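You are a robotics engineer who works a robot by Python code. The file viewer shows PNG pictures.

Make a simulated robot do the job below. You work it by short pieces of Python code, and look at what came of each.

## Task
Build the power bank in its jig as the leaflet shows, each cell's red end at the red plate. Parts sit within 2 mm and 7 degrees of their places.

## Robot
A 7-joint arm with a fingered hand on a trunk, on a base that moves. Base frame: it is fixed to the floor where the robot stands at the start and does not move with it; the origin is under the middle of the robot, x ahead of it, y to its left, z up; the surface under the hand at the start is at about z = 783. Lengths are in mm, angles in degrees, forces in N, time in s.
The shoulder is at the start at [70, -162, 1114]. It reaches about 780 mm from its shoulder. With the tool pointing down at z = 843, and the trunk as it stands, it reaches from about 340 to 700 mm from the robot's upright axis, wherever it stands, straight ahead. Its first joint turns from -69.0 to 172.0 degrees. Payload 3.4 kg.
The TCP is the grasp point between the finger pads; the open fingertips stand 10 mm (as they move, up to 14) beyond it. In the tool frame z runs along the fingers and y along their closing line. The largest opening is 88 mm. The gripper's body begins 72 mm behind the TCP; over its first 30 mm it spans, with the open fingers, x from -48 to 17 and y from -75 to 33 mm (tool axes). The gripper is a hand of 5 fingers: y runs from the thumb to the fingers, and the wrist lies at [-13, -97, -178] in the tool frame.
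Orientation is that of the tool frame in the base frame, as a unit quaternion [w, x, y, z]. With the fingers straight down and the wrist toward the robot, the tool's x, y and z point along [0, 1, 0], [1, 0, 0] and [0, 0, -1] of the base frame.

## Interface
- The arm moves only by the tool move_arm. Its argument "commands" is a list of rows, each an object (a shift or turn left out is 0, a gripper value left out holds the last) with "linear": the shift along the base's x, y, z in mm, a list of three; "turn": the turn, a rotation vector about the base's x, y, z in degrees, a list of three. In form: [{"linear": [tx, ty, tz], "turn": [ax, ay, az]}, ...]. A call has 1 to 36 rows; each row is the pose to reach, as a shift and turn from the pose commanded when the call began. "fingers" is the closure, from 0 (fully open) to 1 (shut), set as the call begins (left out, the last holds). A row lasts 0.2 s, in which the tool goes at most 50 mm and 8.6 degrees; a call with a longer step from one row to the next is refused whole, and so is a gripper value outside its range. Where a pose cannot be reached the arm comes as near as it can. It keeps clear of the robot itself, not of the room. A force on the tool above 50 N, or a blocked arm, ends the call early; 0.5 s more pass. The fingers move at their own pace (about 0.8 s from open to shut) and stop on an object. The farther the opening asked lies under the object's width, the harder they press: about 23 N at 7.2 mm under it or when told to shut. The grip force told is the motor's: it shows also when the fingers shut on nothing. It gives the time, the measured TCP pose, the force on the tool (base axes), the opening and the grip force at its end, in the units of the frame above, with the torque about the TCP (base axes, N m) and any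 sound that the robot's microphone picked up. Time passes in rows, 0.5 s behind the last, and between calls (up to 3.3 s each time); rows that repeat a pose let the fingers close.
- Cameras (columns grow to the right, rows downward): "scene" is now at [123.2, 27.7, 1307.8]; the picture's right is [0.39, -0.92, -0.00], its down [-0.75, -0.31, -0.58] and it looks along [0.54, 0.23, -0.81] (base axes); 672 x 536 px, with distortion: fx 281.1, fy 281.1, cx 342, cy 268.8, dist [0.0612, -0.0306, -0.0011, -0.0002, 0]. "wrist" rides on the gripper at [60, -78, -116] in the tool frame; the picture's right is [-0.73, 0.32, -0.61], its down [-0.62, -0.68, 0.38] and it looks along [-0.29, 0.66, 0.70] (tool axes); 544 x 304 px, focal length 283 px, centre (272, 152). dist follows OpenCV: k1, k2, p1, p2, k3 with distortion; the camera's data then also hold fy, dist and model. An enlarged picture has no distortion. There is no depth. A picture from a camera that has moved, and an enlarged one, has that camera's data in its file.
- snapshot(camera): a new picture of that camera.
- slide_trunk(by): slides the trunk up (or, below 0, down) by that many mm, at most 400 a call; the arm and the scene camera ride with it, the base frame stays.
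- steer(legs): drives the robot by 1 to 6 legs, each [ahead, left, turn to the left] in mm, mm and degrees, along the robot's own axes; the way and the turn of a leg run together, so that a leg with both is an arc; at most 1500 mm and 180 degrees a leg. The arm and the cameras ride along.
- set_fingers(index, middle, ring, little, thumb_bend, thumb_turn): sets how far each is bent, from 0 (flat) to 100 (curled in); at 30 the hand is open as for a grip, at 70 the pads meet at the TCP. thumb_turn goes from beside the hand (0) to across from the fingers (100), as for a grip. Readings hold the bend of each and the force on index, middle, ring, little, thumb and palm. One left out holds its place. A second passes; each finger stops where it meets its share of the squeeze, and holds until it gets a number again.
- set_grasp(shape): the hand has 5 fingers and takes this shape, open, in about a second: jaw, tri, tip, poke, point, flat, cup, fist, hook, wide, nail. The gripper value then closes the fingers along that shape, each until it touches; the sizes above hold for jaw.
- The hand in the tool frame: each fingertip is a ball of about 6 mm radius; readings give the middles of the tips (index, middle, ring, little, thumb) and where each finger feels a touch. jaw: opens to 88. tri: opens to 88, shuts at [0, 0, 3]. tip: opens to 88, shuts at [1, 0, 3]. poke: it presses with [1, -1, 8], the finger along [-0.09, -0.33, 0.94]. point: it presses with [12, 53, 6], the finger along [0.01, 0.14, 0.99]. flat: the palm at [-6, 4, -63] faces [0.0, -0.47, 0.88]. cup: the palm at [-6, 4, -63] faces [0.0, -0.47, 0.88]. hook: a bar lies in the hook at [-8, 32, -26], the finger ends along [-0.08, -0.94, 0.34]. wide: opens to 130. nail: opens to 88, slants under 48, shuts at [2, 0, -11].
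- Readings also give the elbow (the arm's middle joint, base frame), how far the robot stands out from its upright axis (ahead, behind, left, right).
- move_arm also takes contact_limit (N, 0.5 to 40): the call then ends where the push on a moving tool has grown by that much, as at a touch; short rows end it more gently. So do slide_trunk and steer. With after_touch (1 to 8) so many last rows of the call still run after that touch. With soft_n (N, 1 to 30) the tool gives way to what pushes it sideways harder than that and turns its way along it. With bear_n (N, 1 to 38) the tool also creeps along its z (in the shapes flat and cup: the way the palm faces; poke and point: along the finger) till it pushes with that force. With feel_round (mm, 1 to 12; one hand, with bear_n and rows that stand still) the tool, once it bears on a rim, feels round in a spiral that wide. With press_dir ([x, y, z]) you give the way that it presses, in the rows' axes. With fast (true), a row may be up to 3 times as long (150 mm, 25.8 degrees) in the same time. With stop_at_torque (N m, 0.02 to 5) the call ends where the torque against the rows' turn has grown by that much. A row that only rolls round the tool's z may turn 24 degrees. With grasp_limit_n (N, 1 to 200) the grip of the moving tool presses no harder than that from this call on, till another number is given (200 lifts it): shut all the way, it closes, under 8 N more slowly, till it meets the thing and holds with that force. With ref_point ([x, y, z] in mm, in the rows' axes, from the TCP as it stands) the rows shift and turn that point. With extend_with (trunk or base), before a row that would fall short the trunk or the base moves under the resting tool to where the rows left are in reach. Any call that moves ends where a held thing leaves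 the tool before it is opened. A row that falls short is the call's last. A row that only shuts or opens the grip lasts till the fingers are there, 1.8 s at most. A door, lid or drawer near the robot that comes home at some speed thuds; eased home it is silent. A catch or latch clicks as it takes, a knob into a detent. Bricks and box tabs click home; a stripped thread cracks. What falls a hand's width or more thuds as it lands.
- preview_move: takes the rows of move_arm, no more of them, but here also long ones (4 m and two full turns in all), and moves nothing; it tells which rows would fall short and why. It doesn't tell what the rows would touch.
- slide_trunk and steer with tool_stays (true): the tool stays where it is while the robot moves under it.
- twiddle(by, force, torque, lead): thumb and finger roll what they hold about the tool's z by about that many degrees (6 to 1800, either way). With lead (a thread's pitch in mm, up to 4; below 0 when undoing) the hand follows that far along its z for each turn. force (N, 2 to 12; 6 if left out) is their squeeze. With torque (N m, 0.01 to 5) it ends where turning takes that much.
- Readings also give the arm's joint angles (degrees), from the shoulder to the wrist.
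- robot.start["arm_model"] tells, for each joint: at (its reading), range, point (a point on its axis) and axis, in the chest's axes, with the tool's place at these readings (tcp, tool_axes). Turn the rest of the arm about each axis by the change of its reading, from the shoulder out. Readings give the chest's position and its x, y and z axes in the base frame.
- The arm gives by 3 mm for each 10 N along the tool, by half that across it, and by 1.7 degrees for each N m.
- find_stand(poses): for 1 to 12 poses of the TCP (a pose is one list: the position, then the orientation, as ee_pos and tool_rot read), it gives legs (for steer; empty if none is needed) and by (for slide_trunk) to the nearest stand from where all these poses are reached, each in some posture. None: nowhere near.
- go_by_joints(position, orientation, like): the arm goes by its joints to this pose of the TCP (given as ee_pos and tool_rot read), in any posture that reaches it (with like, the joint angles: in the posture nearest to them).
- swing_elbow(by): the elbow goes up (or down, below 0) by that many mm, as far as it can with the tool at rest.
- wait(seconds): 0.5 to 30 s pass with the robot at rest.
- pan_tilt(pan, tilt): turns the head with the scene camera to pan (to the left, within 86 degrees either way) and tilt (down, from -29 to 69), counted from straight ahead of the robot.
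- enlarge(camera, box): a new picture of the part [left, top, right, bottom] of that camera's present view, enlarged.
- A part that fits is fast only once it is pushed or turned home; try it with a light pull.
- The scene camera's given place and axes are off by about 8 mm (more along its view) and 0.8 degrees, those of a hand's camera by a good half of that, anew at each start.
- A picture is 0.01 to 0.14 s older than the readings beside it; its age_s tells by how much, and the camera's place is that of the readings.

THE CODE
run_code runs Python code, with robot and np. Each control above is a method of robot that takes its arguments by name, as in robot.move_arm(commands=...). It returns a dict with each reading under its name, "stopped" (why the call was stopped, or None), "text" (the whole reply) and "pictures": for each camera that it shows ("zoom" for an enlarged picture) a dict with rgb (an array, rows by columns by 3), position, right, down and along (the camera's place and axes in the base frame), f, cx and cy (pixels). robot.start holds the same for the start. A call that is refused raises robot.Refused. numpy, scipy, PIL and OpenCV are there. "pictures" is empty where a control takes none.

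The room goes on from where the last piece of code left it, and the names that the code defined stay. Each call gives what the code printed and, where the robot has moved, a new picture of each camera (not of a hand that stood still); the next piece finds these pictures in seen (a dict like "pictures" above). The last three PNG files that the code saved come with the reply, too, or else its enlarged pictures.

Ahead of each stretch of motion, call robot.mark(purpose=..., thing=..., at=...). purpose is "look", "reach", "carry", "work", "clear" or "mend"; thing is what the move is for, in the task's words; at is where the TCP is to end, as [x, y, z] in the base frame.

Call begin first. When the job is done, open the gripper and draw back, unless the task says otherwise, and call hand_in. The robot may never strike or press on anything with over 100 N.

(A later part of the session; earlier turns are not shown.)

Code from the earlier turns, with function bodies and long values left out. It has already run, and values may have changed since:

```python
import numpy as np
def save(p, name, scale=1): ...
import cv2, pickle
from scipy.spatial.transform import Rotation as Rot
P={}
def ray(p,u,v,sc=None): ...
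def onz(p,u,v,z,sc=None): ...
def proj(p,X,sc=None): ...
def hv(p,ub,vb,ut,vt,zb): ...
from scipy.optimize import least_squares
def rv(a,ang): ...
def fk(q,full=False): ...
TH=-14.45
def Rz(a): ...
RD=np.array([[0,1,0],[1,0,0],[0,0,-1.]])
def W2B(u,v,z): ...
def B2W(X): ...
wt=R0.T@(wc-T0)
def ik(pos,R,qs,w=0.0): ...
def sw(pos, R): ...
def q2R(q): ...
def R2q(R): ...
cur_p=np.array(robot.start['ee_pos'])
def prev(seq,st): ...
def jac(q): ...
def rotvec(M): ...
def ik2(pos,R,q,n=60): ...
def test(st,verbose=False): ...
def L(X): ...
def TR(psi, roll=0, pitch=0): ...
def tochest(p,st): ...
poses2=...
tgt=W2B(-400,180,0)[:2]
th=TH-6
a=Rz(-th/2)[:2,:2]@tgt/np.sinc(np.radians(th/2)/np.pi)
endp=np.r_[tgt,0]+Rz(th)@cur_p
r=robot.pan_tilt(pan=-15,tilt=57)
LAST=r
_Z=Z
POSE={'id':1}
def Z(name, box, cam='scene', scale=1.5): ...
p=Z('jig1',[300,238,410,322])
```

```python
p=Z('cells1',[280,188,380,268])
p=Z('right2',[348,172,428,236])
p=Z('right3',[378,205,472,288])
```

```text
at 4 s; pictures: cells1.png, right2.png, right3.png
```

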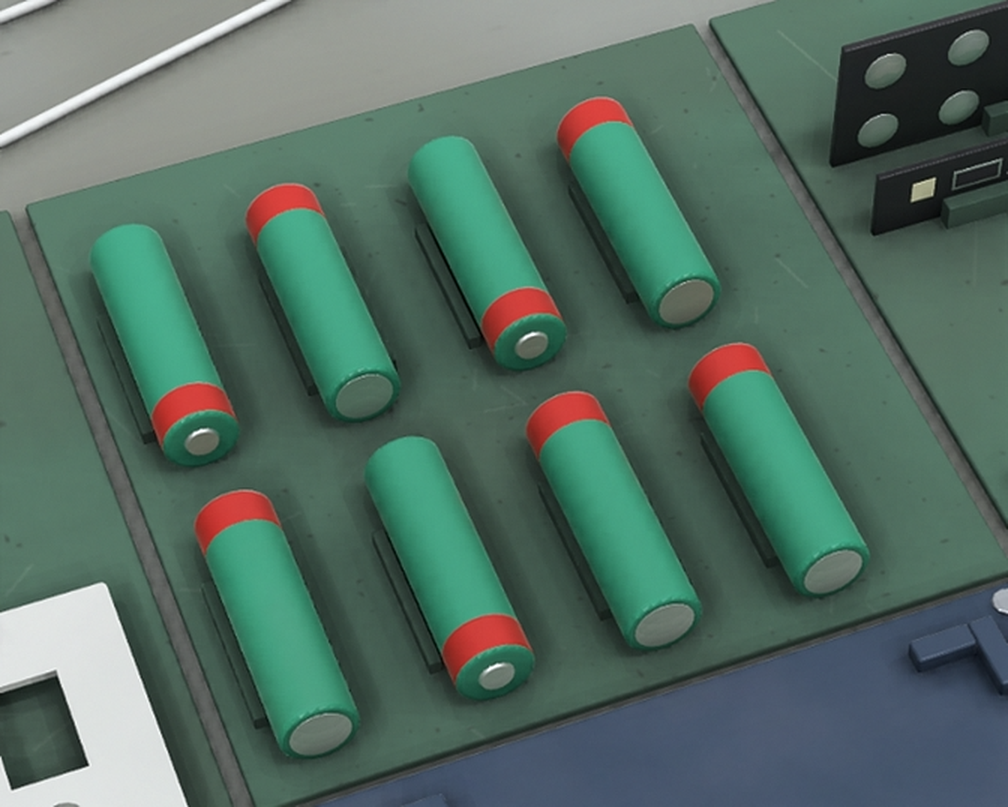

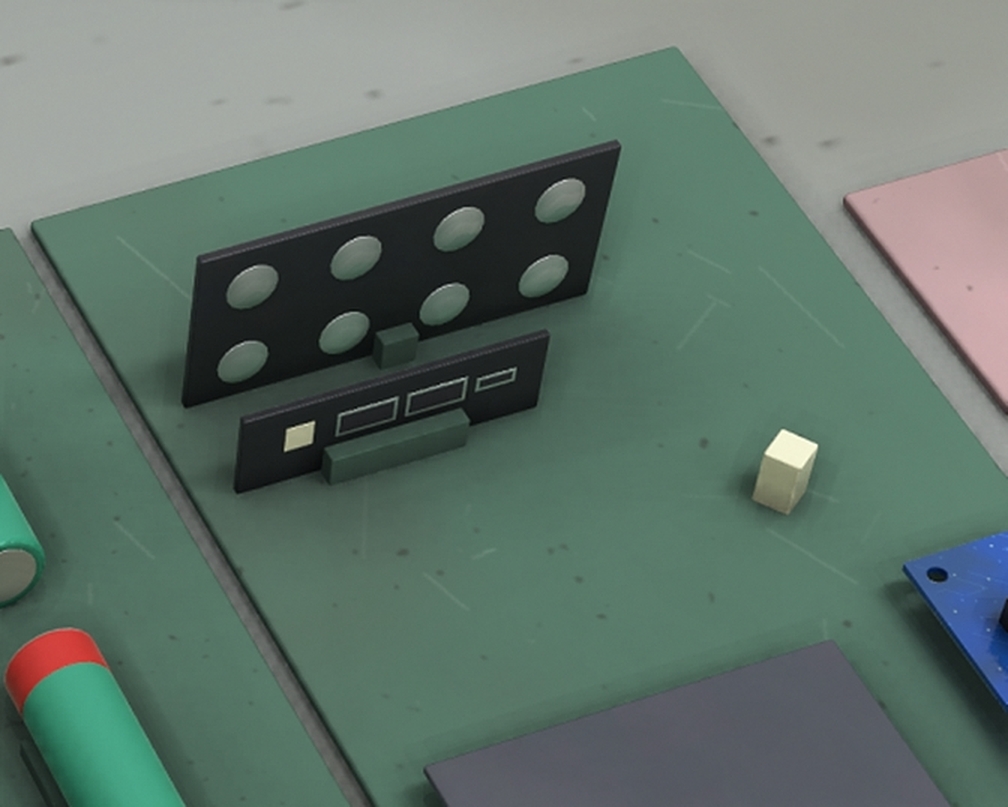

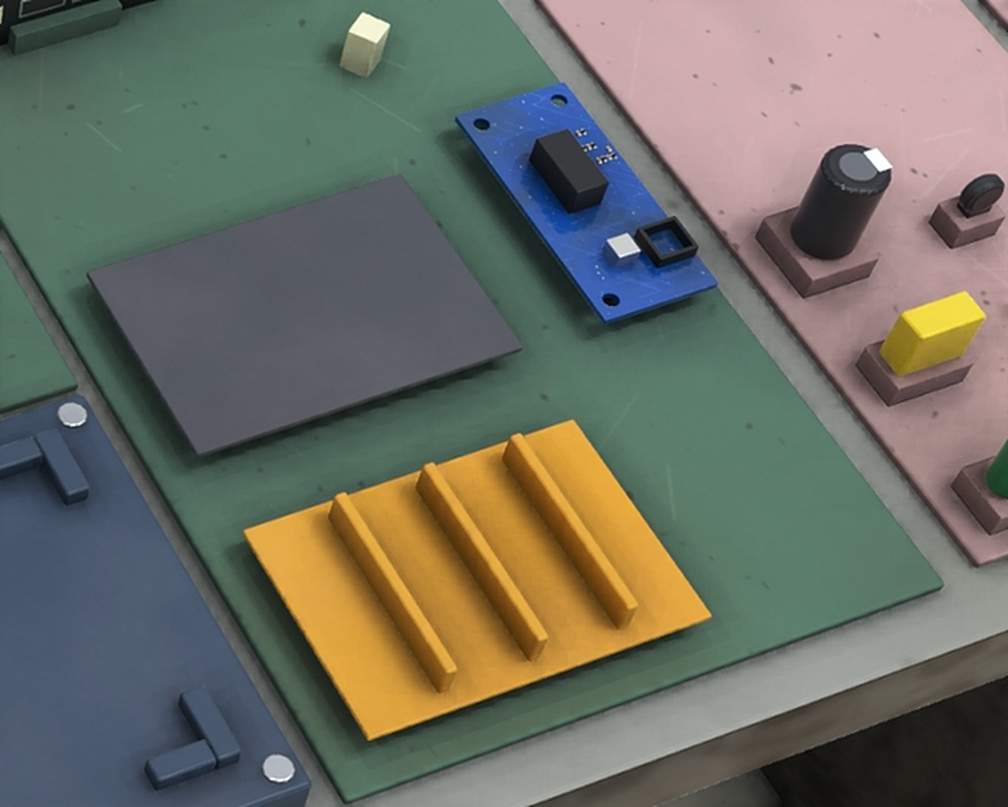

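```python
p=Z('w1a',[105,110,235,230],cam='wrist',scale=2.3)
p=Z('w1b',[60,195,230,304],cam='wrist',scale=2.3)
p=Z('w1c',[0,160,110,300],cam='wrist',scale=2.3)
```

```text
at 4 s; pictures: w1a.png, w1b.png, w1c.png
```

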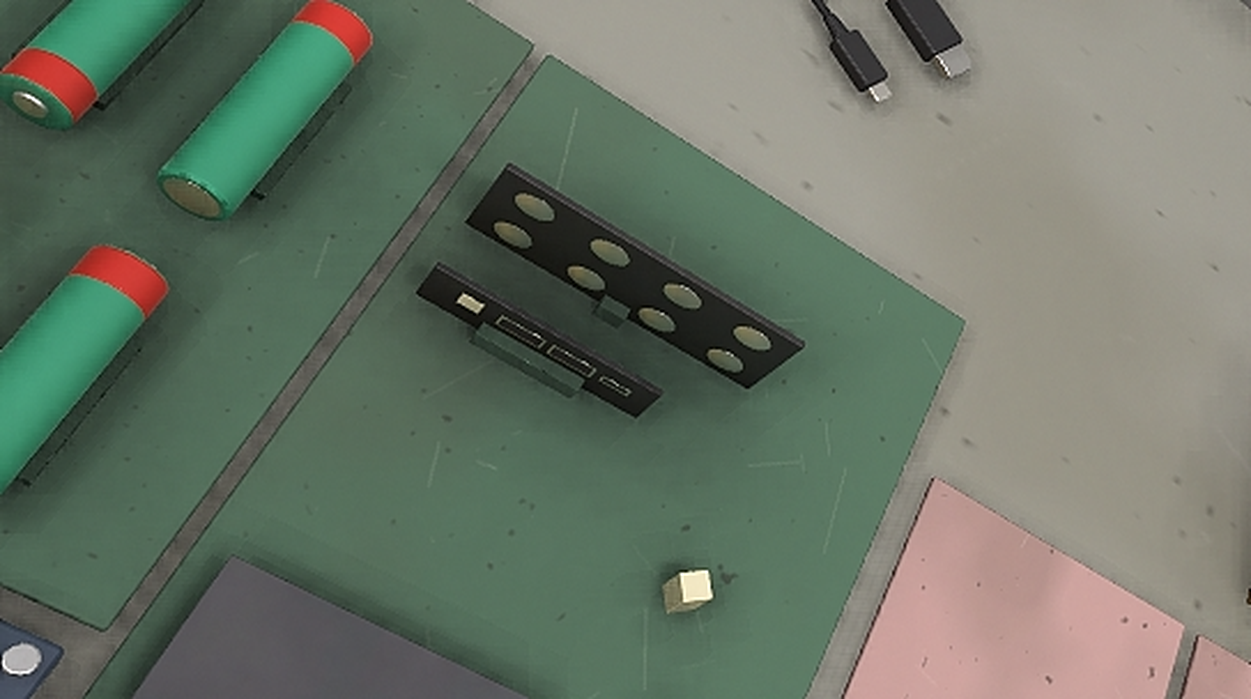

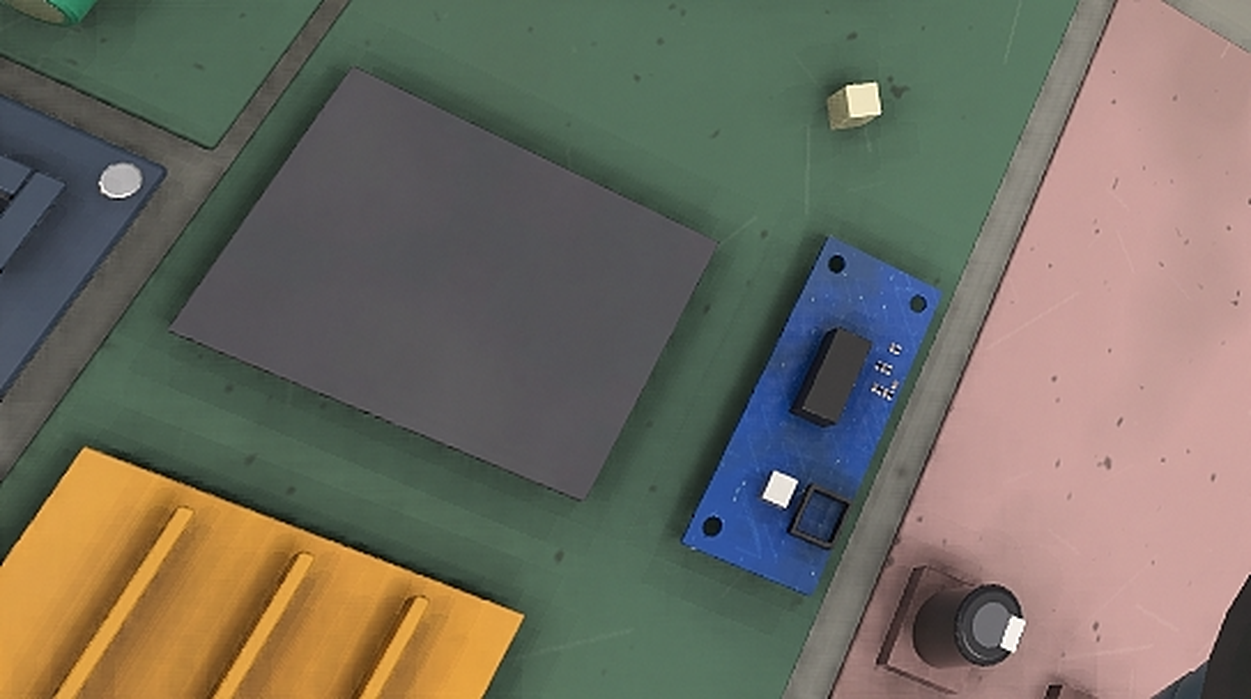

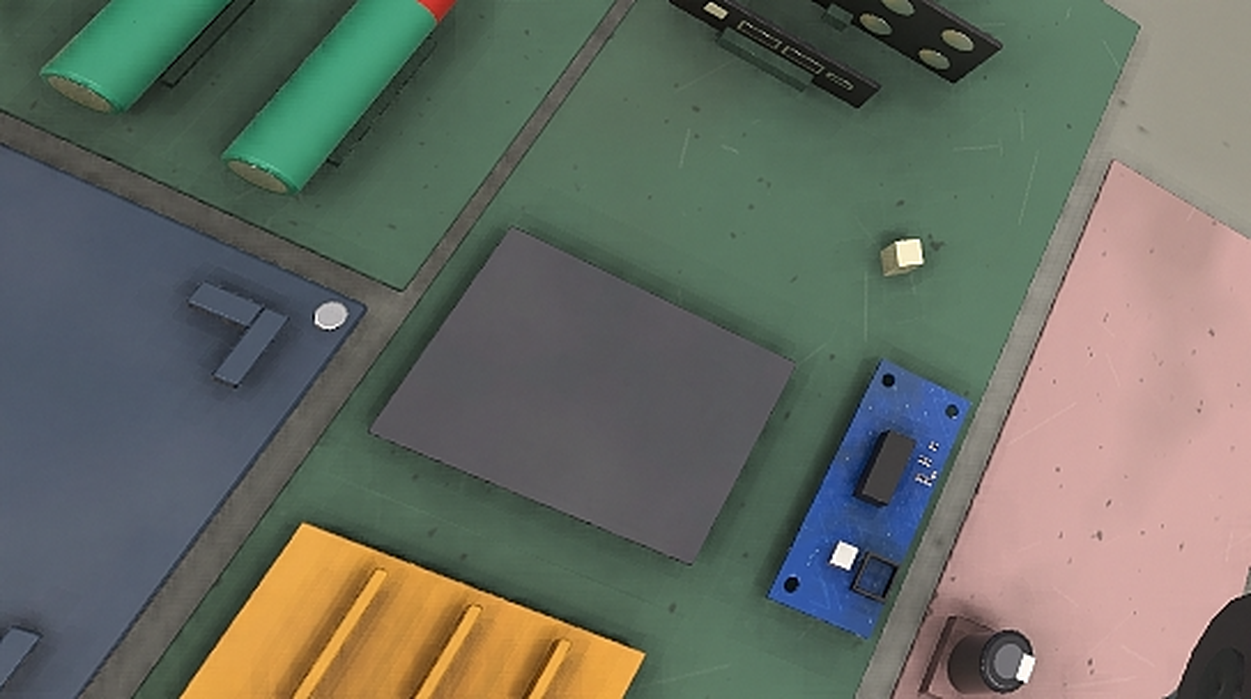

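```python
OBS=[]
def ob(pic,**kw):
    for k,uv in kw.items(): OBS.append((pic,k,np.array(uv,float)))
ob('jig0',sNL=(116,342),sFL=(369,90),sFR=(899,401),sNR=(664,706),mB_nr=(957,404),mB_nl=(377,71))
ob('jig1',sNL=(253,682),sFL=(106,310),sFR=(734,107),sNR=(929,440),mB_nr=(739,80),mB_nl=(53,299))
ob('w1c',sFR=(330,315),mB_nr=(403,289),padFL=(515,226),padFR=(796,362),padNR=(692,564),padNL=(369,431),hFL=(888.5,380),hFR=(952,411),hNL=(792,584),orFL=(302,522),orFR=(645,652),mC_fr=(1140,26),pk_fl=(1114,159))
ob('box0',cNL=(107,310),cFL=(360,99),cFR=(834,355),cNR=(585,593),lidH=(906,305),mA_nr=(650,785))
ob('box1',cNL=(179,659),cFL=(93,301),cFR=(755,65),cNR=(888,387),lidH=(638,15),mA_nr=(982,487))
ob('lid0',lidH=(562,615),wFL=(646,493),wFR=(707,529),wNR=(630,601),wNL=(568,566),rTL=(407,104),rTR=(724,265),rBL=(426,236),rBR=(730,394),btn=(595,108),r1=(449,159),r4=(680,279),r5=(458,227),r8=(685,346),mA_fl=(680,0),dFL=(781,190),dFR=(842,210),dNR=(795,280),dNL=(733,259))
ob('lid1',lidH=(718,551),wFL=(643,437),wFR=(710,418),wNR=(739,503),wNL=(670,523),rTL=(155,358),rTR=(532,249),rBL=(210,449),rBR=(566,343),btn=(235,258),r1=(219,369),r4=(495,289),r5=(246,416),r8=(514,337),mA_fl=(118,157),dFL=(434,185),dFR=(491,166))
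ob('cells0',mB_fl=(461,67),n2=(246,551),n5=(313,269),n7=(583,411),e1=(108,475),e3=(381,633),e4=(531,718),e6=(440,338),e8=(721,484))
ob('cells1',mB_fl=(26,204),n2=(496,676),n5=(202,441),n7=(532,345),e1=(320,734),e3=(665,625),e4=(833,571),e6=(364,396),e8=(686,301),mB_fr=(692,25),mC_fl=(710,19))
ob('right0',k1=(342,168),k4=(657,325),k5=(315,230),k8=(622,385),kBL=(256,230),kBR=(664,436),pBL=(201,304),pBR=(497,459),pSq=(267,299),led=(597,644),mB_fr=(327,35),mC_fl=(349,44),pk_fl=(991,578))
ob('right2',k1=(252,286),k4=(560,200),k5=(242,361),k8=(543,275),kBL=(184,406),kBR=(586,293),pBL=(236,492),pBR=(537,406),pSq=(299,436),led=(791,449),mC_fl=(32,222),mC_fr=(676,46),pk_fl=(844,197))
ob('w1a',k1=(534,207),k4=(752,338),k5=(513,235),k8=(724,360),kBL=(466,221),kBR=(748,388),pBL=(416,293),pBR=(637,417),pSq=(470,303),led=(696,585),mB_fr=(533,44),mC_fl=(548,55),mC_fr=(965,320),pk_fl=(935,477),pk_fr=(1184,626),n7=(29,103),e8=(190,198))
ob('w0a',k1=(44,140),k4=(200,311),k5=(49,178),k8=(200,343),kBR=(226,380),mB_fr=(198,94),mC_fl=(208,103),mC_fr=(494,429),pBR=(88,354))
ob('w0b',mC_fr=(453,50),pk_fl=(348,136),pk_fr=(527,336),led=(19,96))
ob('right1',padFL=(354,48),padFR=(690,238),padNR=(572,424),padNL=(228,219),orFL=(175,289),orFR=(525,504),orNR=(392,718),orNL=(32,483),hFL=(817,279),hFR=(913,332),hNL=(701,479),sw=(769,456),sFR=(188,105))
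ob('right3',padFL=(87,273),padFR=(401,175),padNR=(522,348),padNL=(198,453),orFL=(244,530),orFR=(575,420),orNR=(711,614),orNL=(369,737),hFL=(481,124),hFR=(559,100),hNL=(610,299),sw=(623,244),sFR=(72,414),sNR=(278,767))
ob('w1b',padFL=(353,66),padFR=(719,242),padNR=(584,500),padNL=(168,329),orFL=(85,446),orFR=(524,614),hFL=(836,264),hFR=(918,303),hNL=(712,526),sw=(781,489),sFR=(120,180))
LEVEL=[['sNL','sFL','sFR','sNR'],['mB_nr','mB_nl','mA_nr','mA_fl','mB_fl','mB_fr','mC_fl','mC_fr','pk_fl','pk_fr','rBL','rBR','kBL','kBR','pBL','pBR'],['cNL','cFL','cFR','cNR'],['n2','n5','n7','e1','e3','e4','e6','e8'],['padFL','padFR','padNR','padNL'],['orFL','orFR','orNR','orNL'],['wFL','wFR','wNR','wNL','lidH']]
CAL={'scene':np.zeros(6),'wrist':np.zeros(6)}; PN={}; PT={}
def campose(p,cal=None,pn=None):
    cal=CAL if cal is None else cal; pn=PN if pn is None else pn
    R=np.array([p['right'],p['down'],p['along']]).T; U,_,Vt=np.linalg.svd(R); R=U@Vt
    c=cal[p['cam']]; o=np.array(p['position'],float)+R@c[:3]; R2=R@cv2.Rodrigues(np.radians(c[3:]))[0]
    n=pn.get((p['cam'],p['pid']))
    if n is not None:
        o=o+n[:3]; R2=cv2.Rodrigues(np.radians(n[3:]))[0]@R2
    return o,R2
def fix(p):
    o,R=campose(p); q=dict(p); q['position']=o; q['right'],q['down'],q['along']=R.T; return q
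def tri(obs):
    A=np.zeros((3,3));b=np.zeros(3)
    for p,uv in obs:
        o,d=ray(p,*uv); M=np.eye(3)-np.outer(d,d); A+=M; b+=M@o
    return np.linalg.solve(A,b)
from scipy.sparse import lil_matrix
EXTRA=[]
def bundle(show=True,sp=0.4,sr=0.08):
    names=sorted({k for _,k,_ in OBS if len({(P[a]['cam'],P[a]['pid']) for a,kk,_ in OBS if kk==k})>1})
    obs=[o for o in OBS if o[1] in names]
    pk=sorted({(P[a]['cam'],P[a]['pid']) for a,_,_ in obs})
    X0=np.array([tri([(fix(P[a]),uv) for a,kk,uv in obs if kk==k]) for k in names])
    x0=np.r_[CAL['scene'],CAL['wrist'],np.concatenate([PN.get(k,np.zeros(6)) for k in pk]),X0.ravel()]
    ni={k:i for i,k in enumerate(names)}; npk=len(pk)
    pics=sorted({a for a,_,_ in obs})
    G={a:(np.array([ni[k] for aa,k,_ in obs if aa==a]),np.array([((uv+0.5)/P[a]['scale']-0.5-[P[a]['cx'],P[a]['cy']])/P[a]['f'] for aa,k,uv in obs if aa==a])) for a in pics}
    def un(x): return {'scene':x[:6],'wrist':x[6:12]},{k:x[12+6*i:18+6*i] for i,k in enumerate(pk)},x[12+6*npk:].reshape(-1,3)
    def f(x,raw=False):
        cal,pn,X=un(x); r=[]
        for a in pics:
            o,R=campose(P[a],cal,pn); idx,m=G[a]; d=(X[idx]-o)@R
            e=(d[:,:2]/d[:,2:]-m)*P[a]['f']*P[a]['scale']
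            r.append(e.ravel()/1.3)
        if raw: return r
        r+= [cal['scene']/[5,5,8,.6,.6,.6],cal['wrist']/[3,3,4,.4,.4,.4]]
        r+=[pn[k]/([sp]*3+[sr]*3) for k in pk]
        for g in LEVEL:
            z=np.array([X[ni[k],2] for k in g if k in ni]); r.append((z-z.mean())/0.2)
        for fn in EXTRA: r.append(fn(cal,pn,lambda k:X[ni[k]]))
        return np.concatenate(r)
    s=least_squares(f,x0,loss='soft_l1',x_scale='jac',max_nfev=25)
    cal,pn,X=un(s.x); CAL.update(cal); PN.update(pn); PT.update({k:X[i] for k,i in ni.items()})
    cov=np.linalg.inv(s.jac.T@s.jac); sd=np.sqrt(np.diag(cov))
    with np.printoptions(precision=2):
        print('scene',cal['scene'],'+-',sd[:6]); print('wrist',cal['wrist'],'+-',sd[6:12])
        if show:
            for k in pk: print(k,pn[k])
        print('pt sd',sd[12+6*npk:].reshape(-1,3).mean(0))
        for a,e in zip(pics,f(s.x,True)):
            e=e.reshape(-1,2)*1.3; bad=[(names[i],ee.round(1)) for i,ee in zip(G[a][0],e) if np.linalg.norm(ee)>3]
            if show or bad: print(a,round(float(np.sqrt((e**2).mean())),2),bad)
bundle()
for k in PT: print(k,B2W(PT[k]),end='; ')
```

```text
scene [ 0.09  0.31 -0.93 -0.03  0.02  0.24] +- [2.28 2.85 3.71 0.11 0.2  0.27]
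wrist [ 0.14 -2.67 -2.55  0.19  0.02  0.9 ] +- [2.41 2.39 3.01 0.24 0.22 0.29]
('scene', 0) [-0.03  0.2  -0.26  0.05 -0.01 -0.04]
('scene', 1) [-0.79 -0.11  0.28 -0.04  0.1  -0.06]
('wrist', 0) [ 0.4  -0.35  0.03 -0.1  -0.2  -0.09]
('wrist', 1) [ 0.12  0.84  4.93  0.08 -0.08 -0.01]
pt sd [1.93 1.85 4.92]
box0 2.1 [('cNR', array([1.1, 5.7])), ('mA_nr', array([-3.1,  2.3]))]
box1 1.23 [('cNR', array([-3.8,  0.2]))]
cells0 0.49 []
cells1 0.38 []
jig0 0.53 []
jig1 1.21 [('mB_nl', array([1.4, 3.4]))]
lid0 0.51 []
lid1 0.79 [('dFL', array([0.3, 3.6]))]
right0 0.59 []
right1 0.85 []
right2 0.76 []
right3 1.05 [('padFL', array([ 2.6, -1.6]))]
w0a 1.04 []
w0b 1.51 [('pk_fr', array([ 2. , -3.5]))]
w1a 1.12 [('pk_fr', array([-0. , -4.1]))]
w1b 0.6 []
w1c 0.78 []
btn [193.4 219.  805.9]; cFL [ 20.6 246.  830.3]; cFR [ 24.8 110.4 830.3]; cNL [-57.7 243.6 830.3]; cNR [-54.1 108.5 830.5]; dFL [198.1 167.1 804.8]; dFR [201.  151.7 804.2]; e1 [ 70.3  71.2 795.3]; e3 [ 69.7  -9.5 795.3]; e4 [ 69.7 -50.6 795.2]; e6 [158.2  31.  795.2]; e8 [157.8 -50.8 795.3]; hFL [  91.7 -218.4  794.9]; hFR [  91.7 -240.6  795. ]; hNL [  31.2 -218.2  794.9]; k1 [ 193.1 -118.2  815.5]; k4 [ 192.7 -185.7  815.3]; k5 [ 193.9 -118.   795.1]; k8 [ 193.8 -185.6  794.6]; kBL [ 195.7 -106.5  785.2]; kBR [ 194.8 -197.4  785.2]; led [ 128.9 -206.3  798.1]; lidH [ 69.1 129.  795.6]; mA_fl [259.9 245.6 785.1]; mA_nr [-60.8  93.9 784.4]; mB_fl [259.1  87.6 785.1]; mB_fr [257.4 -93.7 785.1]; mB_nl [ 63.1  88.4 783.2]; mB_nr [ 61.9 -93.  785.1]; mC_fl [257.4 -98.8 785.3]; mC_fr [ 256.3 -251.6  785.2]; n2 [ 70.8  30.2 795.2]; n5 [159.1  70.7 795.2]; n7 [158.7 -11.3 795.2]; orFL [   4.3 -105.7  794.4]; orFR [   4.  -191.2  794.4]; orNL [ -53.9 -105.3  794.4]; orNR [ -54.  -190.9  794.5]; pBL [ 169.9 -106.4  785.2]; pBR [ 169.2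 -172.8  785.3]; pSq [ 168.7 -118.7  797.5]; padFL [  85.1 -106.3  795. ]; padFR [  84.6 -191.5  795. ]; padNL [  26.8 -106.1  795. ]; padNR [  26.5 -191.1  795. ]; pk_fl [ 200.6 -262.4  785.1]; pk_fr [ 200.5 -363.1  785.1]; r1 [150.6 226.9 815.5]; r4 [150.2 159.5 815.4]; r5 [151.3 226.9 795.1]; r8 [151.1 159.4 794.9]; rBL [152.7 239.  785.2]; rBR [152.7 147.9 785.2]; rTL [150.9 238.7 825.2]; rTR [151.2 147.8 824.6]; sFL [ 48.2  79.  796. ]; sFR [ 47.2 -83.3 796. ]; sNL [-53.1  79.5 796. ]; sNR [-53.9 -82.9 796. ]; sw [  42.3 -227.4  799. ]; wFL [108.4 137.1 795.5]; wFR [107.8 119.9 795.5]; wNL [ 81.2 137.3 795.5]; wNR [ 81.  120.2 795.5];
at 4 s; pictures: none, as the robot has not moved
```

```python
def drop(pic,k):
    OBS[:]=[o for o in OBS if not (o[0]==pic and o[1]==k)]
drop('box0','cNR'); ob('box0',cNR=(594,599)); drop('jig1','mB_nl'); drop('box0','mA_nr')
CAL={'scene':np.zeros(7),'wrist':np.zeros(7)}; PN={}
def campose(p,cal=None,pn=None):
    cal=CAL if cal is None else cal; pn=PN if pn is None else pn
    R=np.array([p['right'],p['down'],p['along']]).T; U,_,Vt=np.linalg.svd(R); R=U@Vt
    c=cal[p['cam']]; o=np.array(p['position'],float)+R@c[:3]; R2=R@cv2.Rodrigues(np.radians(c[3:6]))[0]
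    n=pn.get((p['cam'],p['pid']))
    if n is not None:
        o=o+n[:3]; R2=cv2.Rodrigues(np.radians(n[3:]))[0]@R2
    return o,R2
def fix(p):
    o,R=campose(p); q=dict(p); q['position']=o; q['right'],q['down'],q['along']=R.T; q['f']=p['f']*(1+CAL[p['cam']][6]/100); return q
def bundle(show=True,sp=0.4,sr=0.08,sf=1.0):
    names=sorted({k for _,k,_ in OBS if len({(P[a]['cam'],P[a]['pid']) for a,kk,_ in OBS if kk==k})>1})
    obs=[o for o in OBS if o[1] in names]
    pk=sorted({(P[a]['cam'],P[a]['pid']) for a,_,_ in obs})
    X0=np.array([tri([(fix(P[a]),uv) for a,kk,uv in obs if kk==k]) for k in names])
    x0=np.r_[CAL['scene'],CAL['wrist'],np.concatenate([PN.get(k,np.zeros(6)) for k in pk]),X0.ravel()]
    ni={k:i for i,k in enumerate(names)}; npk=len(pk)
    pics=sorted({a for a,_,_ in obs})
    G={a:(np.array([ni[k] for aa,k,_ in obs if aa==a]),np.array([((uv+0.5)/P[a]['scale']-0.5-[P[a]['cx'],P[a]['cy']])/P[a]['f'] for aa,k,uv in obs if aa==a])) for a in pics}
    def un(x): return {'scene':x[:7],'wrist':x[7:14]},{k:x[14+6*i:20+6*i] for i,k in enumerate(pk)},x[14+6*npk:].reshape(-1,3)
    def f(x,raw=False):
        cal,pn,X=un(x); r=[]
        for a in pics:
            o,R=campose(P[a],cal,pn); idx,m=G[a]; d=(X[idx]-o)@R
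            e=(d[:,:2]/d[:,2:]*(1+cal[P[a]['cam']][6]/100)-m)*P[a]['f']*P[a]['scale']
            e=e.ravel()/P[a].get('sig',1.3)
            r.append(e*P[a].get('sig',1.3) if raw else np.sign(e)*np.sqrt(2*(np.sqrt(1+e*e/2)-1)*2+1e-30))
        if raw: return r
        r+= [cal['scene']/[5,5,8,.6,.6,.6,sf],cal['wrist']/[3,3,4,.4,.4,.4,sf]]
        r+=[pn[k]/([sp]*3+[sr]*3) for k in pk]
        for g in LEVEL:
            z=np.array([X[ni[k],2] for k in g if k in ni]); r.append((z-z.mean())/0.2)
        for fn in EXTRA: r.append(fn(cal,pn,lambda k:X[ni[k]]))
        return np.concatenate(r)
    s=least_squares(f,x0,x_scale='jac',max_nfev=25)
    cal,pn,X=un(s.x); CAL.update(cal); PN.update(pn); PT.update({k:X[i] for k,i in ni.items()})
    cov=np.linalg.inv(s.jac.T@s.jac); sd=np.sqrt(np.diag(cov))
    with np.printoptions(precision=2):
        print('cost',s.cost); print('scene',cal['scene'],'+-',sd[:7]); print('wrist',cal['wrist'],'+-',sd[7:14])
        if show:
            for k in pk: print(k,pn[k])
        print('pt sd',sd[14+6*npk:].reshape(-1,3).mean(0))
        for a,e in zip(pics,f(s.x,True)):
            e=e.reshape(-1,2); bad=[(names[i],ee.round(1)) for i,ee in zip(G[a][0],e) if np.linalg.norm(ee)>2.5*P[a].get('sig',1.3)]
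            if bad: print(a,round(float(np.sqrt((e**2).mean())),2),bad)
bundle(sf=0.01); print(B2W(PT['mB_fl']),B2W(PT['sNL']))
bundle(sf=1.5); print(B2W(PT['mB_fl']),B2W(PT['sNL']))
print(P['w1a']['position'],P['w0a']['position'],P['w1a']['f'],P['w1a']['cx'],P['w1a']['cy'])
for k in ['w0a','w1a']:
    t,R=P[k]['tcp']; print(R.T@(P[k]['position']-t), (R.T@np.array([P[k]['right'],P[k]['down'],P[k]['along']]).T*100).T)
```

```text
cost 44.85597865631613
scene [0.53 1.18 8.42 0.05 0.18 0.18 0.  ] +- [1.4  2.17 2.93 0.09 0.13 0.17 0.01]
wrist [-3.73 -8.59 -1.72 -0.09  0.35  0.5  -0.  ] +- [2.1  1.65 2.29 0.18 0.14 0.16 0.01]
('scene', 0) [-0.21  0.06  0.02  0.03  0.01  0.02]
('scene', 1) [ 0.06 -0.22 -0.05 -0.02  0.02 -0.02]
('wrist', 0) [ 0.13 -0.08 -0.06 -0.04 -0.04  0.01]
('wrist', 1) [ 0.02  0.23  0.09  0.05  0.01 -0.03]
pt sd [1.32 1.06 3.56]
[256.3  85.2 785.5] [-51.2  77.3 795.6]
cost 44.795534245592044
scene [0.46 1.41 7.49 0.06 0.18 0.18 0.14] +- [1.43 2.28 3.92 0.1  0.13 0.17 0.43]
wrist [-3.71 -8.62 -1.5  -0.1   0.35  0.49 -0.07] +- [2.11 1.66 2.43 0.18 0.15 0.16 0.41]
('scene', 0) [-0.21  0.06  0.02  0.03  0.01  0.02]
('scene', 1) [ 0.06 -0.22 -0.04 -0.02  0.02 -0.03]
('wrist', 0) [ 0.13 -0.07 -0.06 -0.04 -0.04  0.01]
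('wrist', 1) [ 0.03  0.23  0.09  0.05  0.01 -0.03]
pt sd [1.37 1.08 3.61]
[256.2  85.2 785.4] [-51.3  77.3 795.5]
[ 373.    47.8 1220. ] [ 379.4 -242.4 1220.5] 715.9 530.4 106.4
[  59.5  -78.5 -117.3] [[-72.7  32.4 -60.6]
 [-62.3 -68.3  38.2]
 [-29.   65.5  69.8]]
[  56.2  -78.2 -116. ] [[-72.7  32.4 -60.6]
 [-62.3 -68.2  38.3]
 [-28.9  65.6  69.7]]
at 4 s; pictures: none, as the robot has not moved
```

```python
r=robot.snapshot(camera='wrist'); print(r['text']); print(r['pictures']['wrist']['position'])
r=robot.wait(seconds=0.5); print(r['text']); LAST=r
r2=robot.snapshot(camera='wrist'); print(r2['pictures']['wrist']['position'], seen['wrist']['position'],seen['scene']['position'])
r2=robot.snapshot(camera='scene'); print(r2['pictures']['scene']['position'])
```

```text
taken
[ 373.    47.8 1220. ]
time: 4.7
ee_pos: [426.2, -32.5, 1104.0]
tool_rot: [0.0, 0.823, 0.568, 0.0]
wrist_force: [-0.3, 0.1, 0.2]
mean force: [-0.43, -0.19, -0.13]
ft_torque: [-0.02, 0.0, -0.01]
finger_gap: 87.8
gripper_force: 0.1
shape: jaw
bend: [30.0, 30.0, 30.0, 30.0, 30.0, 97.0]
finger forces: [0.1, 0.0, 0.0, 0.0, 0.1, 0.1]
fingertips: [[5.1, 49.0, 1.7], [-9.7, 49.3, 2.7], [-22.3, 49.5, -0.1], [-35.8, 47.7, -16.7], [0.8, -49.5, 1.7]]
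joint angles: [131.8, 73.3, -103.9, 112.0, 87.8, -80.9, 38.7]
elbow: [95.4, -66.2, 1182.6]
trunk travel left (down, up): [-600.0, 340.0]
robot x, y, heading: [106.4, 407.4, -20.7]
stands out: [522.0, 261.0, 261.0, 519.0]
chest position: [105.0, 408.4, 1114.2]
chest axes: [[0.935, -0.3546, -0.0003], [0.3546, 0.935, 0.0022], [-0.0005, -0.0022, 1.0]]
head pan, tilt: [-15.1, 57.1]
[ 373.    47.7 1220. ] [ 373.    47.8 1220. ] [ 212.3  345.4 1303.9]
[ 212.3  345.4 1303.9]
at 5 s; pictures: scene, wrist
```

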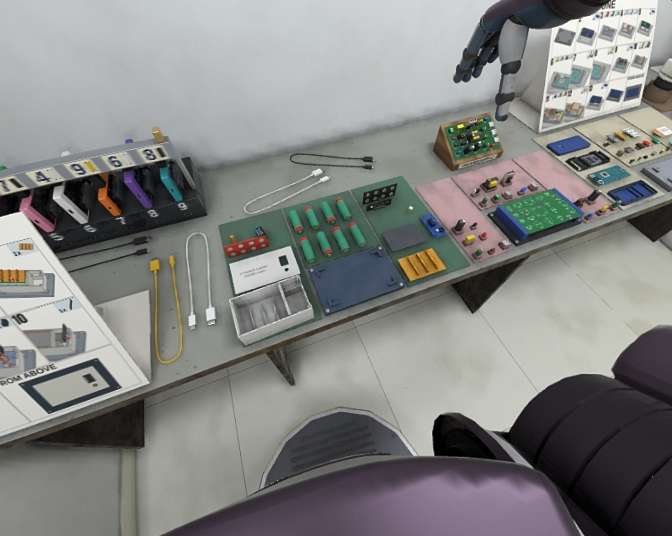

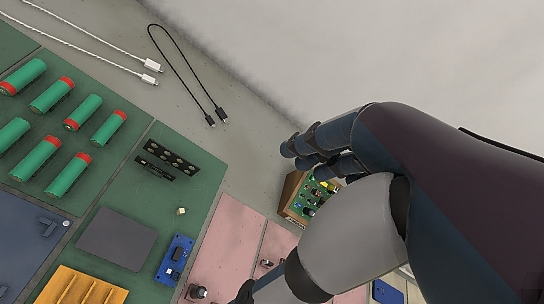

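```python
from scipy.spatial.transform import Slerp
from scipy.interpolate import PchipInterpolator
WCAM=np.array([59.8,-78.4,-116.5])
RW=Rz(TH)
CMD={'p':np.array([425.5,-35.0,1103.4]),'R':q2R(LAST['tool_rot'])}
LOG=[]
def WP(u,v,z,psi=0,roll=0,pitch=0): return (W2B(u,v,z),RW@TR(psi,roll,pitch))
def showpose(p,R):
    Rw=RW.T@R; e=Rot.from_matrix(Rw@RD.T).as_rotvec()
    psi=np.degrees(np.arctan2(Rw[1,1],Rw[0,1])); M=(Rz(psi)@RD).T@Rw; e=Rot.from_matrix(M).as_rotvec()
    return np.r_[B2W(p),psi,np.degrees(e[1]),np.degrees(e[0])]
def mkrows(wps,vmax=40,wmax=7.5,ease=True,hold=0,endstep=None):
    ps=[CMD['p']]+[w[0] for w in wps]; Rs=[CMD['R']]+[w[1] for w in wps]
    seg=[max(np.linalg.norm(ps[i+1]-ps[i])/vmax,np.degrees(np.linalg.norm(rotvec(Rs[i+1]@Rs[i].T)))/wmax,1e-3) for i in range(len(ps)-1)]
    s=np.r_[0,np.cumsum(seg)]
    ip=PchipInterpolator(s,np.array(ps)); sl=Slerp(s,Rot.from_matrix(np.array(Rs)))
    ss=np.linspace(0,s[-1],400); PP=ip(ss); RR=sl(ss)
    dl=np.maximum(np.linalg.norm(np.diff(PP,axis=0),axis=1)/vmax,np.degrees((RR[1:]*RR[:-1].inv()).magnitude())/wmax)
    c=np.r_[0,np.cumsum(dl)]+np.arange(400)*1e-9; tot=c[-1]
    if ease and tot>1.5:
        n=int(np.ceil(tot+1.4)); 
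        while True:
            w=np.ones(n); w[0]=0.6; w[-1]=0.35
            if n>2: w[-2]=0.75
            if tot/w.sum()<=1.0: break
            n+=1
        cs=np.cumsum(w)/w.sum()*tot
    else:
        n=max(1,int(np.ceil(tot-1e-6))); cs=np.arange(1,n+1)/n*tot
    sq=np.clip(np.interp(cs,c,ss),0,s[-1]); rows=[]
    for t in sq:
        rows.append({'linear':[float(x) for x in ip(t)-CMD['p']],'turn':[float(x) for x in np.degrees((sl([t])[0]*Rot.from_matrix(CMD['R']).inv()).as_rotvec())]})
    return rows+[rows[-1]]*hold
def camtcp(p):
    # TCP pose implied by the wrist camera's given place
    Rc=np.array([p['right'],p['down'],p['along']]).T; U,_,Vt=np.linalg.svd(Rc); Rc=U@Vt
    R=Rc@RC0.T; return np.array(p['position'])-R@WCAM,R
t,R=P['w0a']['tcp']; RC0=R.T@np.array([P['w0a']['right'],P['w0a']['down'],P['w0a']['along']]).T; U,_,Vt=np.linalg.svd(RC0); RC0=U@Vt
def report(r):
    global LAST
    LAST=r; POSE['id']+=1
    print('t',r['time'],'stopped:',r['stopped'])
    print(' cmd ',showpose(CMD['p'],CMD['R'])); print(' read',showpose(np.array(r['ee_pos']),q2R(r['tool_rot'])))
    w=r['pictures'].get('wrist') or robot.snapshot(camera='wrist')['pictures']['wrist']
    ct=camtcp(w); print(' cam ',showpose(*ct))
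    LOG.append(dict(pid=POSE['id'],cmd=(CMD['p'].copy(),CMD['R'].copy()),read=(np.array(r['ee_pos']),q2R(r['tool_rot'])),cam=ct,q=r['joint angles'],chest=r['chest position']))
    print(' F(work)',RW.T@np.array(r['wrist_force']),'gap',r['finger_gap'],'grip',r['gripper_force'],'ff',r['finger forces'],'q',r['joint angles'],'chest z',r['chest position'][2])
    print(' tips',r['fingertips'])
    known=('time','ee_pos','tool_rot','wrist_force','ft_torque','finger_gap','gripper_force','shape','bend','finger forces','fingertips','joint angles','elbow','trunk travel','robot x','stands out','chest','head pan')
    for l in r['text'].split('\n'):
        if not l.startswith(known): print(' >',l)
def pv(wps,**k):
    rows=mkrows(wps,**k); r=robot.preview_move(commands=rows); print(len(rows),'rows:',r['text'].split('\n')[0]); return r
def go(wps,vmax=40,wmax=7.5,hold=0,ease=True,**kw):
    rows=mkrows(wps,vmax,wmax,ease,hold)
    r=robot.move_arm(commands=rows,**kw)
    CMD['p'],CMD['R']=wps[-1][0].copy(),wps[-1][1].copy()
    report(r); return r
pv([WP(20,20,1000,0)])
pv([WP(20,20,1000,0),WP(-17,177,880,2),WP(-17,177,820,2)])
pv([WP(20,20,1000,0),WP(-17,177,880,2),WP(-17,177,820,2),WP(-17,177,845,2),WP(0,0,845,0),WP(0,0,830,0)])
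pv([WP(20,20,1000,0,8),WP(-17,177,880,2,10),WP(-17,177,820,2,10),WP(-17,177,845,2,10),WP(0,0,845,0,10),WP(0,0,830,0,10)])
```

```text
7 rows: every row is in reach
14 rows: every row is in reach
20 rows: every row is in reach
20 rows: every row is in reach
at 5 s; pictures: scene, wrist
```

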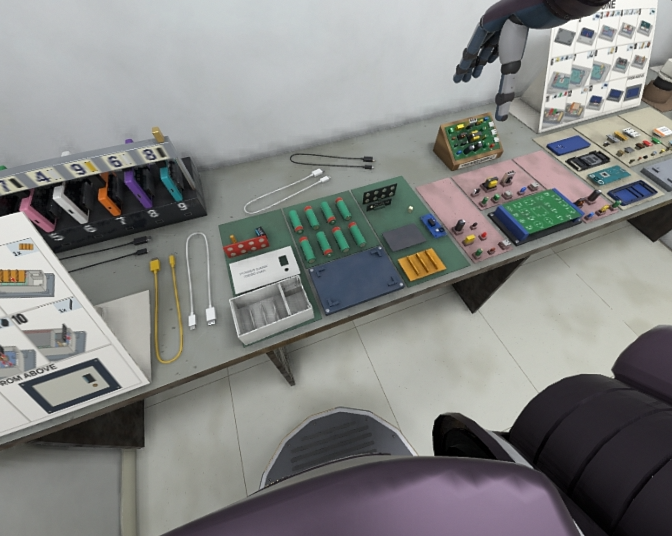

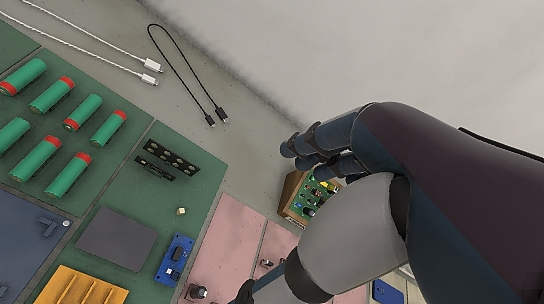

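```python
robot.mark(purpose='reach',thing='power bank case',at=[float(x) for x in W2B(-17,177,818)])
r=go([WP(-12,60,940,1)])
```

```text
t 6.8 stopped: None
 cmd  [-12.  60. 940.   1.   0.   0.]
 read [-10.7  62.7 938.5   0.8   0.1   0.2]
 cam  [-11.9  61.4 938.8   0.7   0.1   0.1]
 F(work) [-0.9  0.2 -0.8] gap 87.8 grip 0.0 ff [0.0, 0.0, 0.1, 0.0, 0.1, 0.0] q [117.4, 38.2, -119.3, 142.4, 55.3, -71.7, 105.3] chest z 1114.5
 tips [[5.1, 49.0, 1.7], [-9.7, 49.3, 2.7], [-22.3, 49.5, -0.1], [-35.8, 47.7, -16.7], [0.8, -49.5, 1.7]]
 > joints allow a turn about the tool's z of: [120.0, -50.0]
at 7 s; pictures: scene, wrist
```

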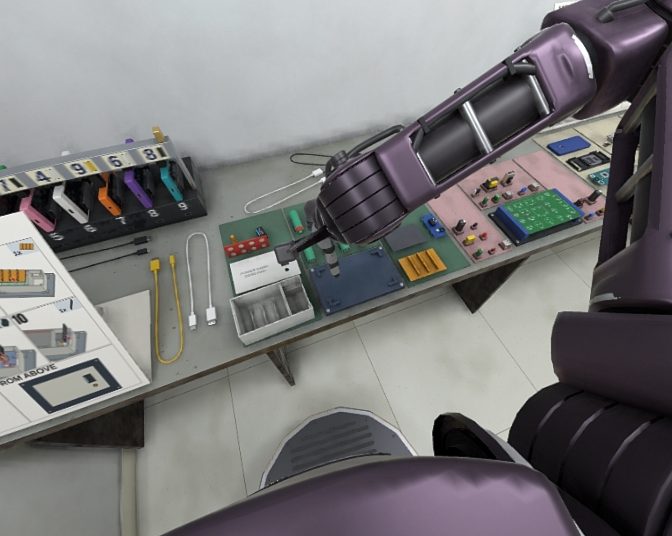

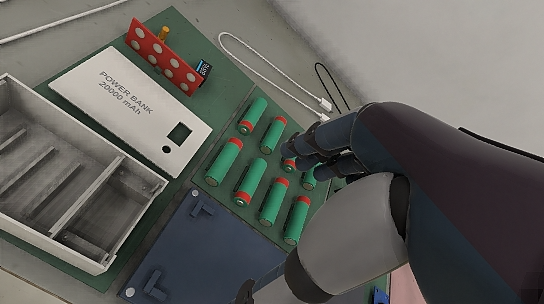

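```python
p=Z('w2a',[0,130,290,304],cam='wrist',scale=2.4)
p=Z('w2b',[90,0,330,160],cam='wrist',scale=2.4)
p=Z('w2c',[0,40,220,200],cam='wrist',scale=2.4)
```

```text
at 7 s; pictures: w2a.png, w2b.png, w2c.png
```

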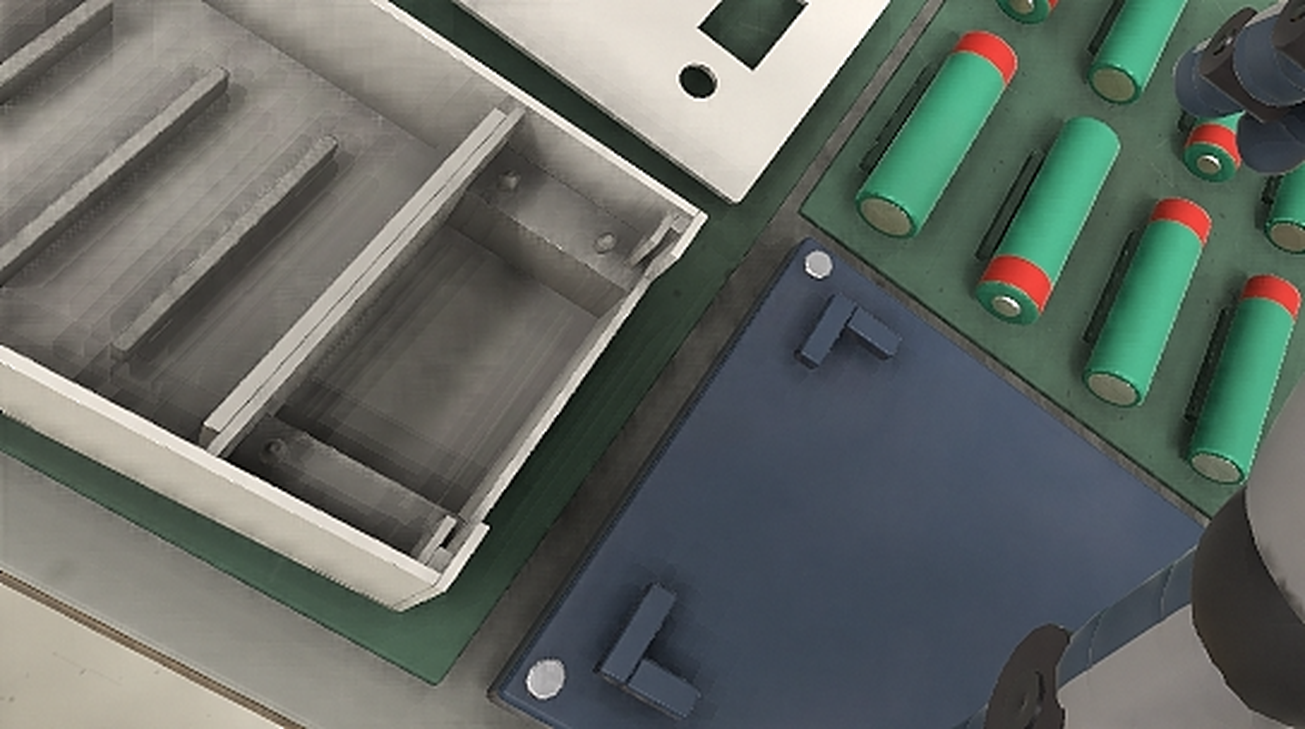

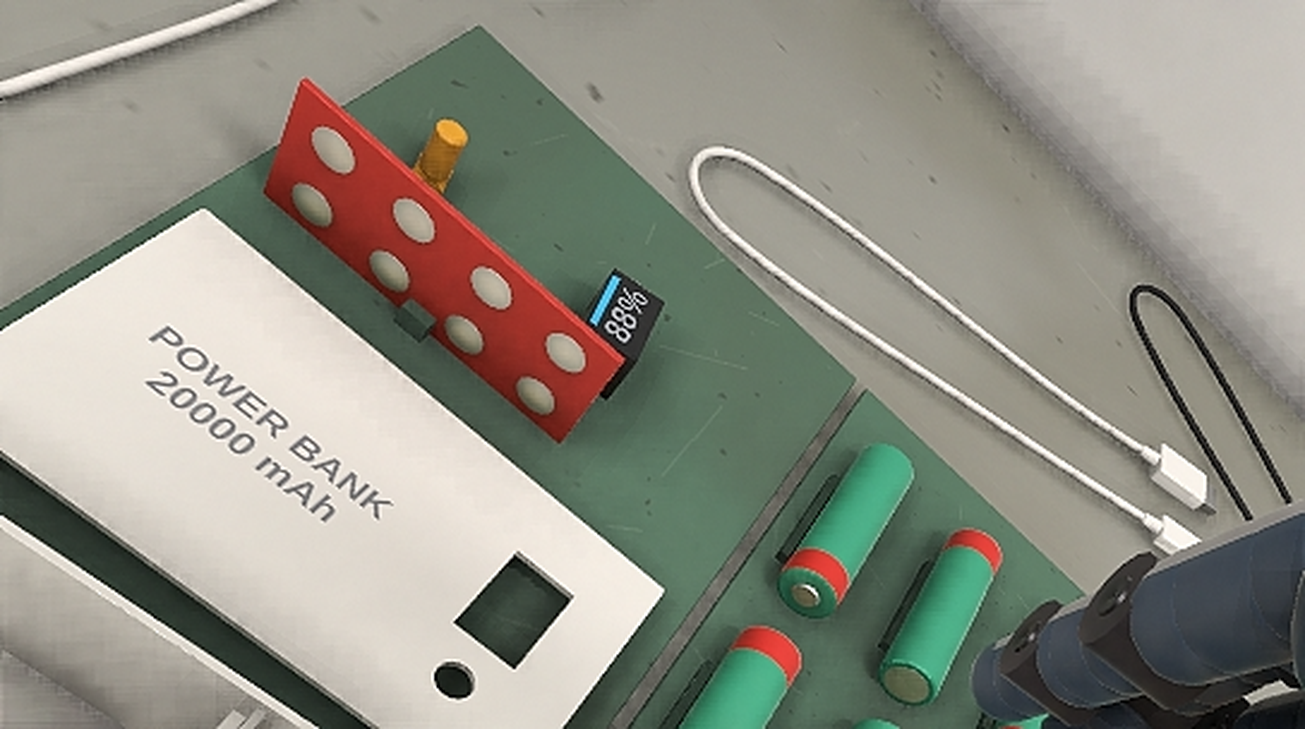

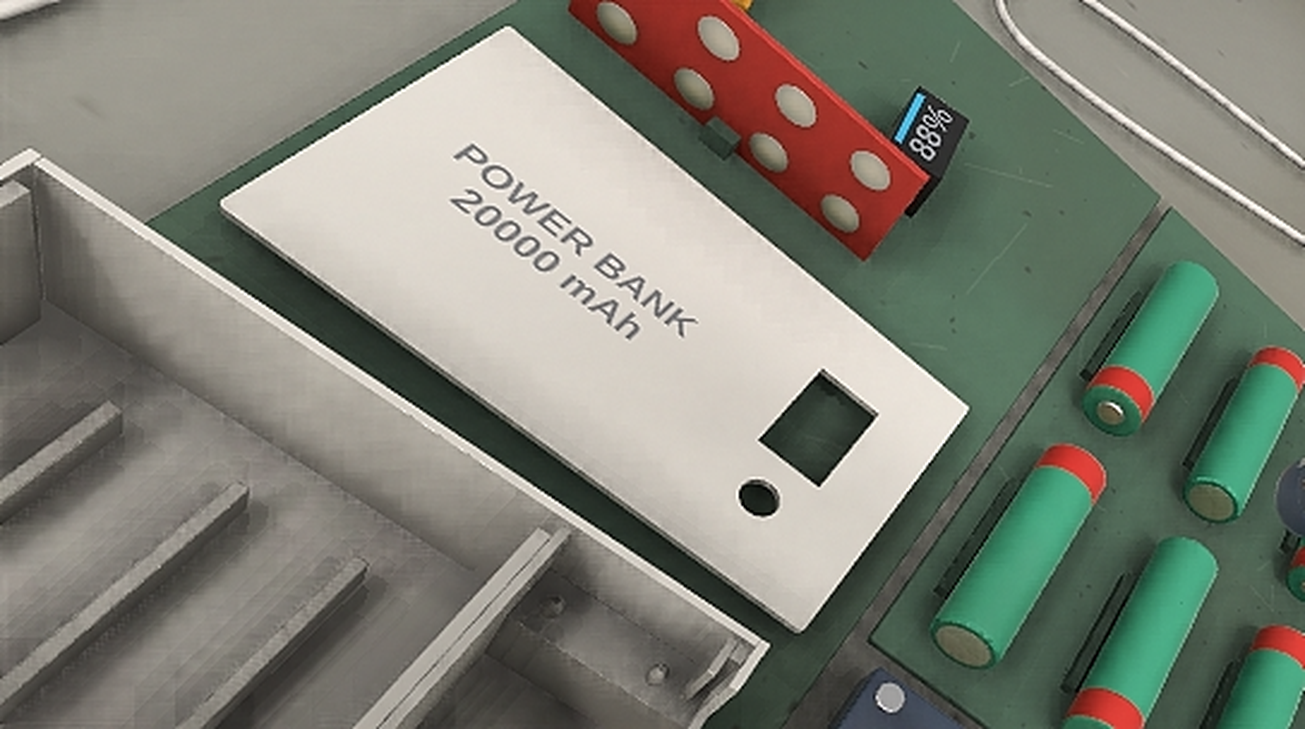

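```python
ob('w2a',sNL=(546,679),sFL=(818,264),cFR=(708,215),cNR=(444,593),lidH=(698,80),e1=(885,215),n2=(1009,305),e3=(1114,388),e4=(1218,467),e6=(1114,84),n7=(1210,163),mA_nr=(437,683),mB_nl=(802,211),wNR=(753,71))
ob('w2b',r1=(333,150),r4=(565,353),r5=(312,205),r8=(535,395),rTL=(302,80),rBL=(264,191),rBR=(561,443),rTR=(623,362),btn=(451,133),mA_fl=(480,26),mB_fl=(867,389),wFL=(517,552),wFR=(573,597),wNR=(515,668),wNL=(455,621),lidH=(454,680),n5=(806,595),e6=(906,684),dFL=(615,269),dFR=(664,304))
ob('w2c',cFL=(31,148),cFR=(770,645),sFL=(889,697))
drop('cells0','e1'); ob('cells0',e1=(108,475))
bundle(sp=0.8,sr=0.1,sf=0.01)
for k in ['sNL','sFL','sFR','sNR','cNL','cFL','cFR','cNR','mB_fl']: print(k,B2W(PT[k]))
def cmdpose():
    est=[]
    for d in [0,.25,.5,.75]:
        r=robot.preview_move(commands=[{'linear':[d,d,d],'turn':[0,0,0]}])
        est.append(np.array(r['fingertips at the last pose, as now bent (base frame)'])-d)
    e=np.mean(est,0); t=np.array(LAST['fingertips'])
    return (e-t@CMD['R'].T)
print([B2W(x) for x in cmdpose()])
```

```text
cost 62.35750952584068
scene [1.73 1.83 7.8  0.02 0.1  0.13 0.  ] +- [1.47 2.03 2.89 0.1  0.12 0.15 0.01]
wrist [-2.87 -7.8  -1.03 -0.08  0.26  0.41 -0.  ] +- [2.1  1.57 2.39 0.15 0.11 0.13 0.01]
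('scene', 0) [-0.66  0.22  0.18  0.03  0.01  0.01]
('scene', 1) [ 0.13 -0.71 -0.3  -0.03  0.02 -0.01]
('wrist', 0) [ 0.37 -0.2  -0.16 -0.04 -0.05  0.01]
('wrist', 1) [ 0.14  0.64  0.27  0.04 -0.   -0.05]
('wrist', 2) [0.02 0.05 0.01 0.01 0.02 0.01]
pt sd [1.54 1.28 3.23]
box0 1.68 [('cNR', array([-4.7,  1.5]))]
lid1 0.83 [('dFL', array([0.3, 4. ]))]
sNL [-52.1  76.7 794.6]
sFL [ 48.   76.6 794.6]
sFR [ 47.7 -83.9 794.6]
sNR [-52.3 -83.6 794.6]
cNL [-57.  238.5 828.6]
cFL [ 20.3 241.  828.6]
cFR [ 24.8 107.3 828.7]
cNR [-53.1 104.6 828.6]
mB_fl [256.3  85.2 784.1]
[array([-11.4,  62.1, 940.8]), array([-11. ,  62.9, 940.8]), array([-11.1,  61.4, 941. ]), array([-11.4,  62.1, 940.4]), array([-12. ,  61.4, 941.8])]
at 7 s; pictures: scene, wrist
```

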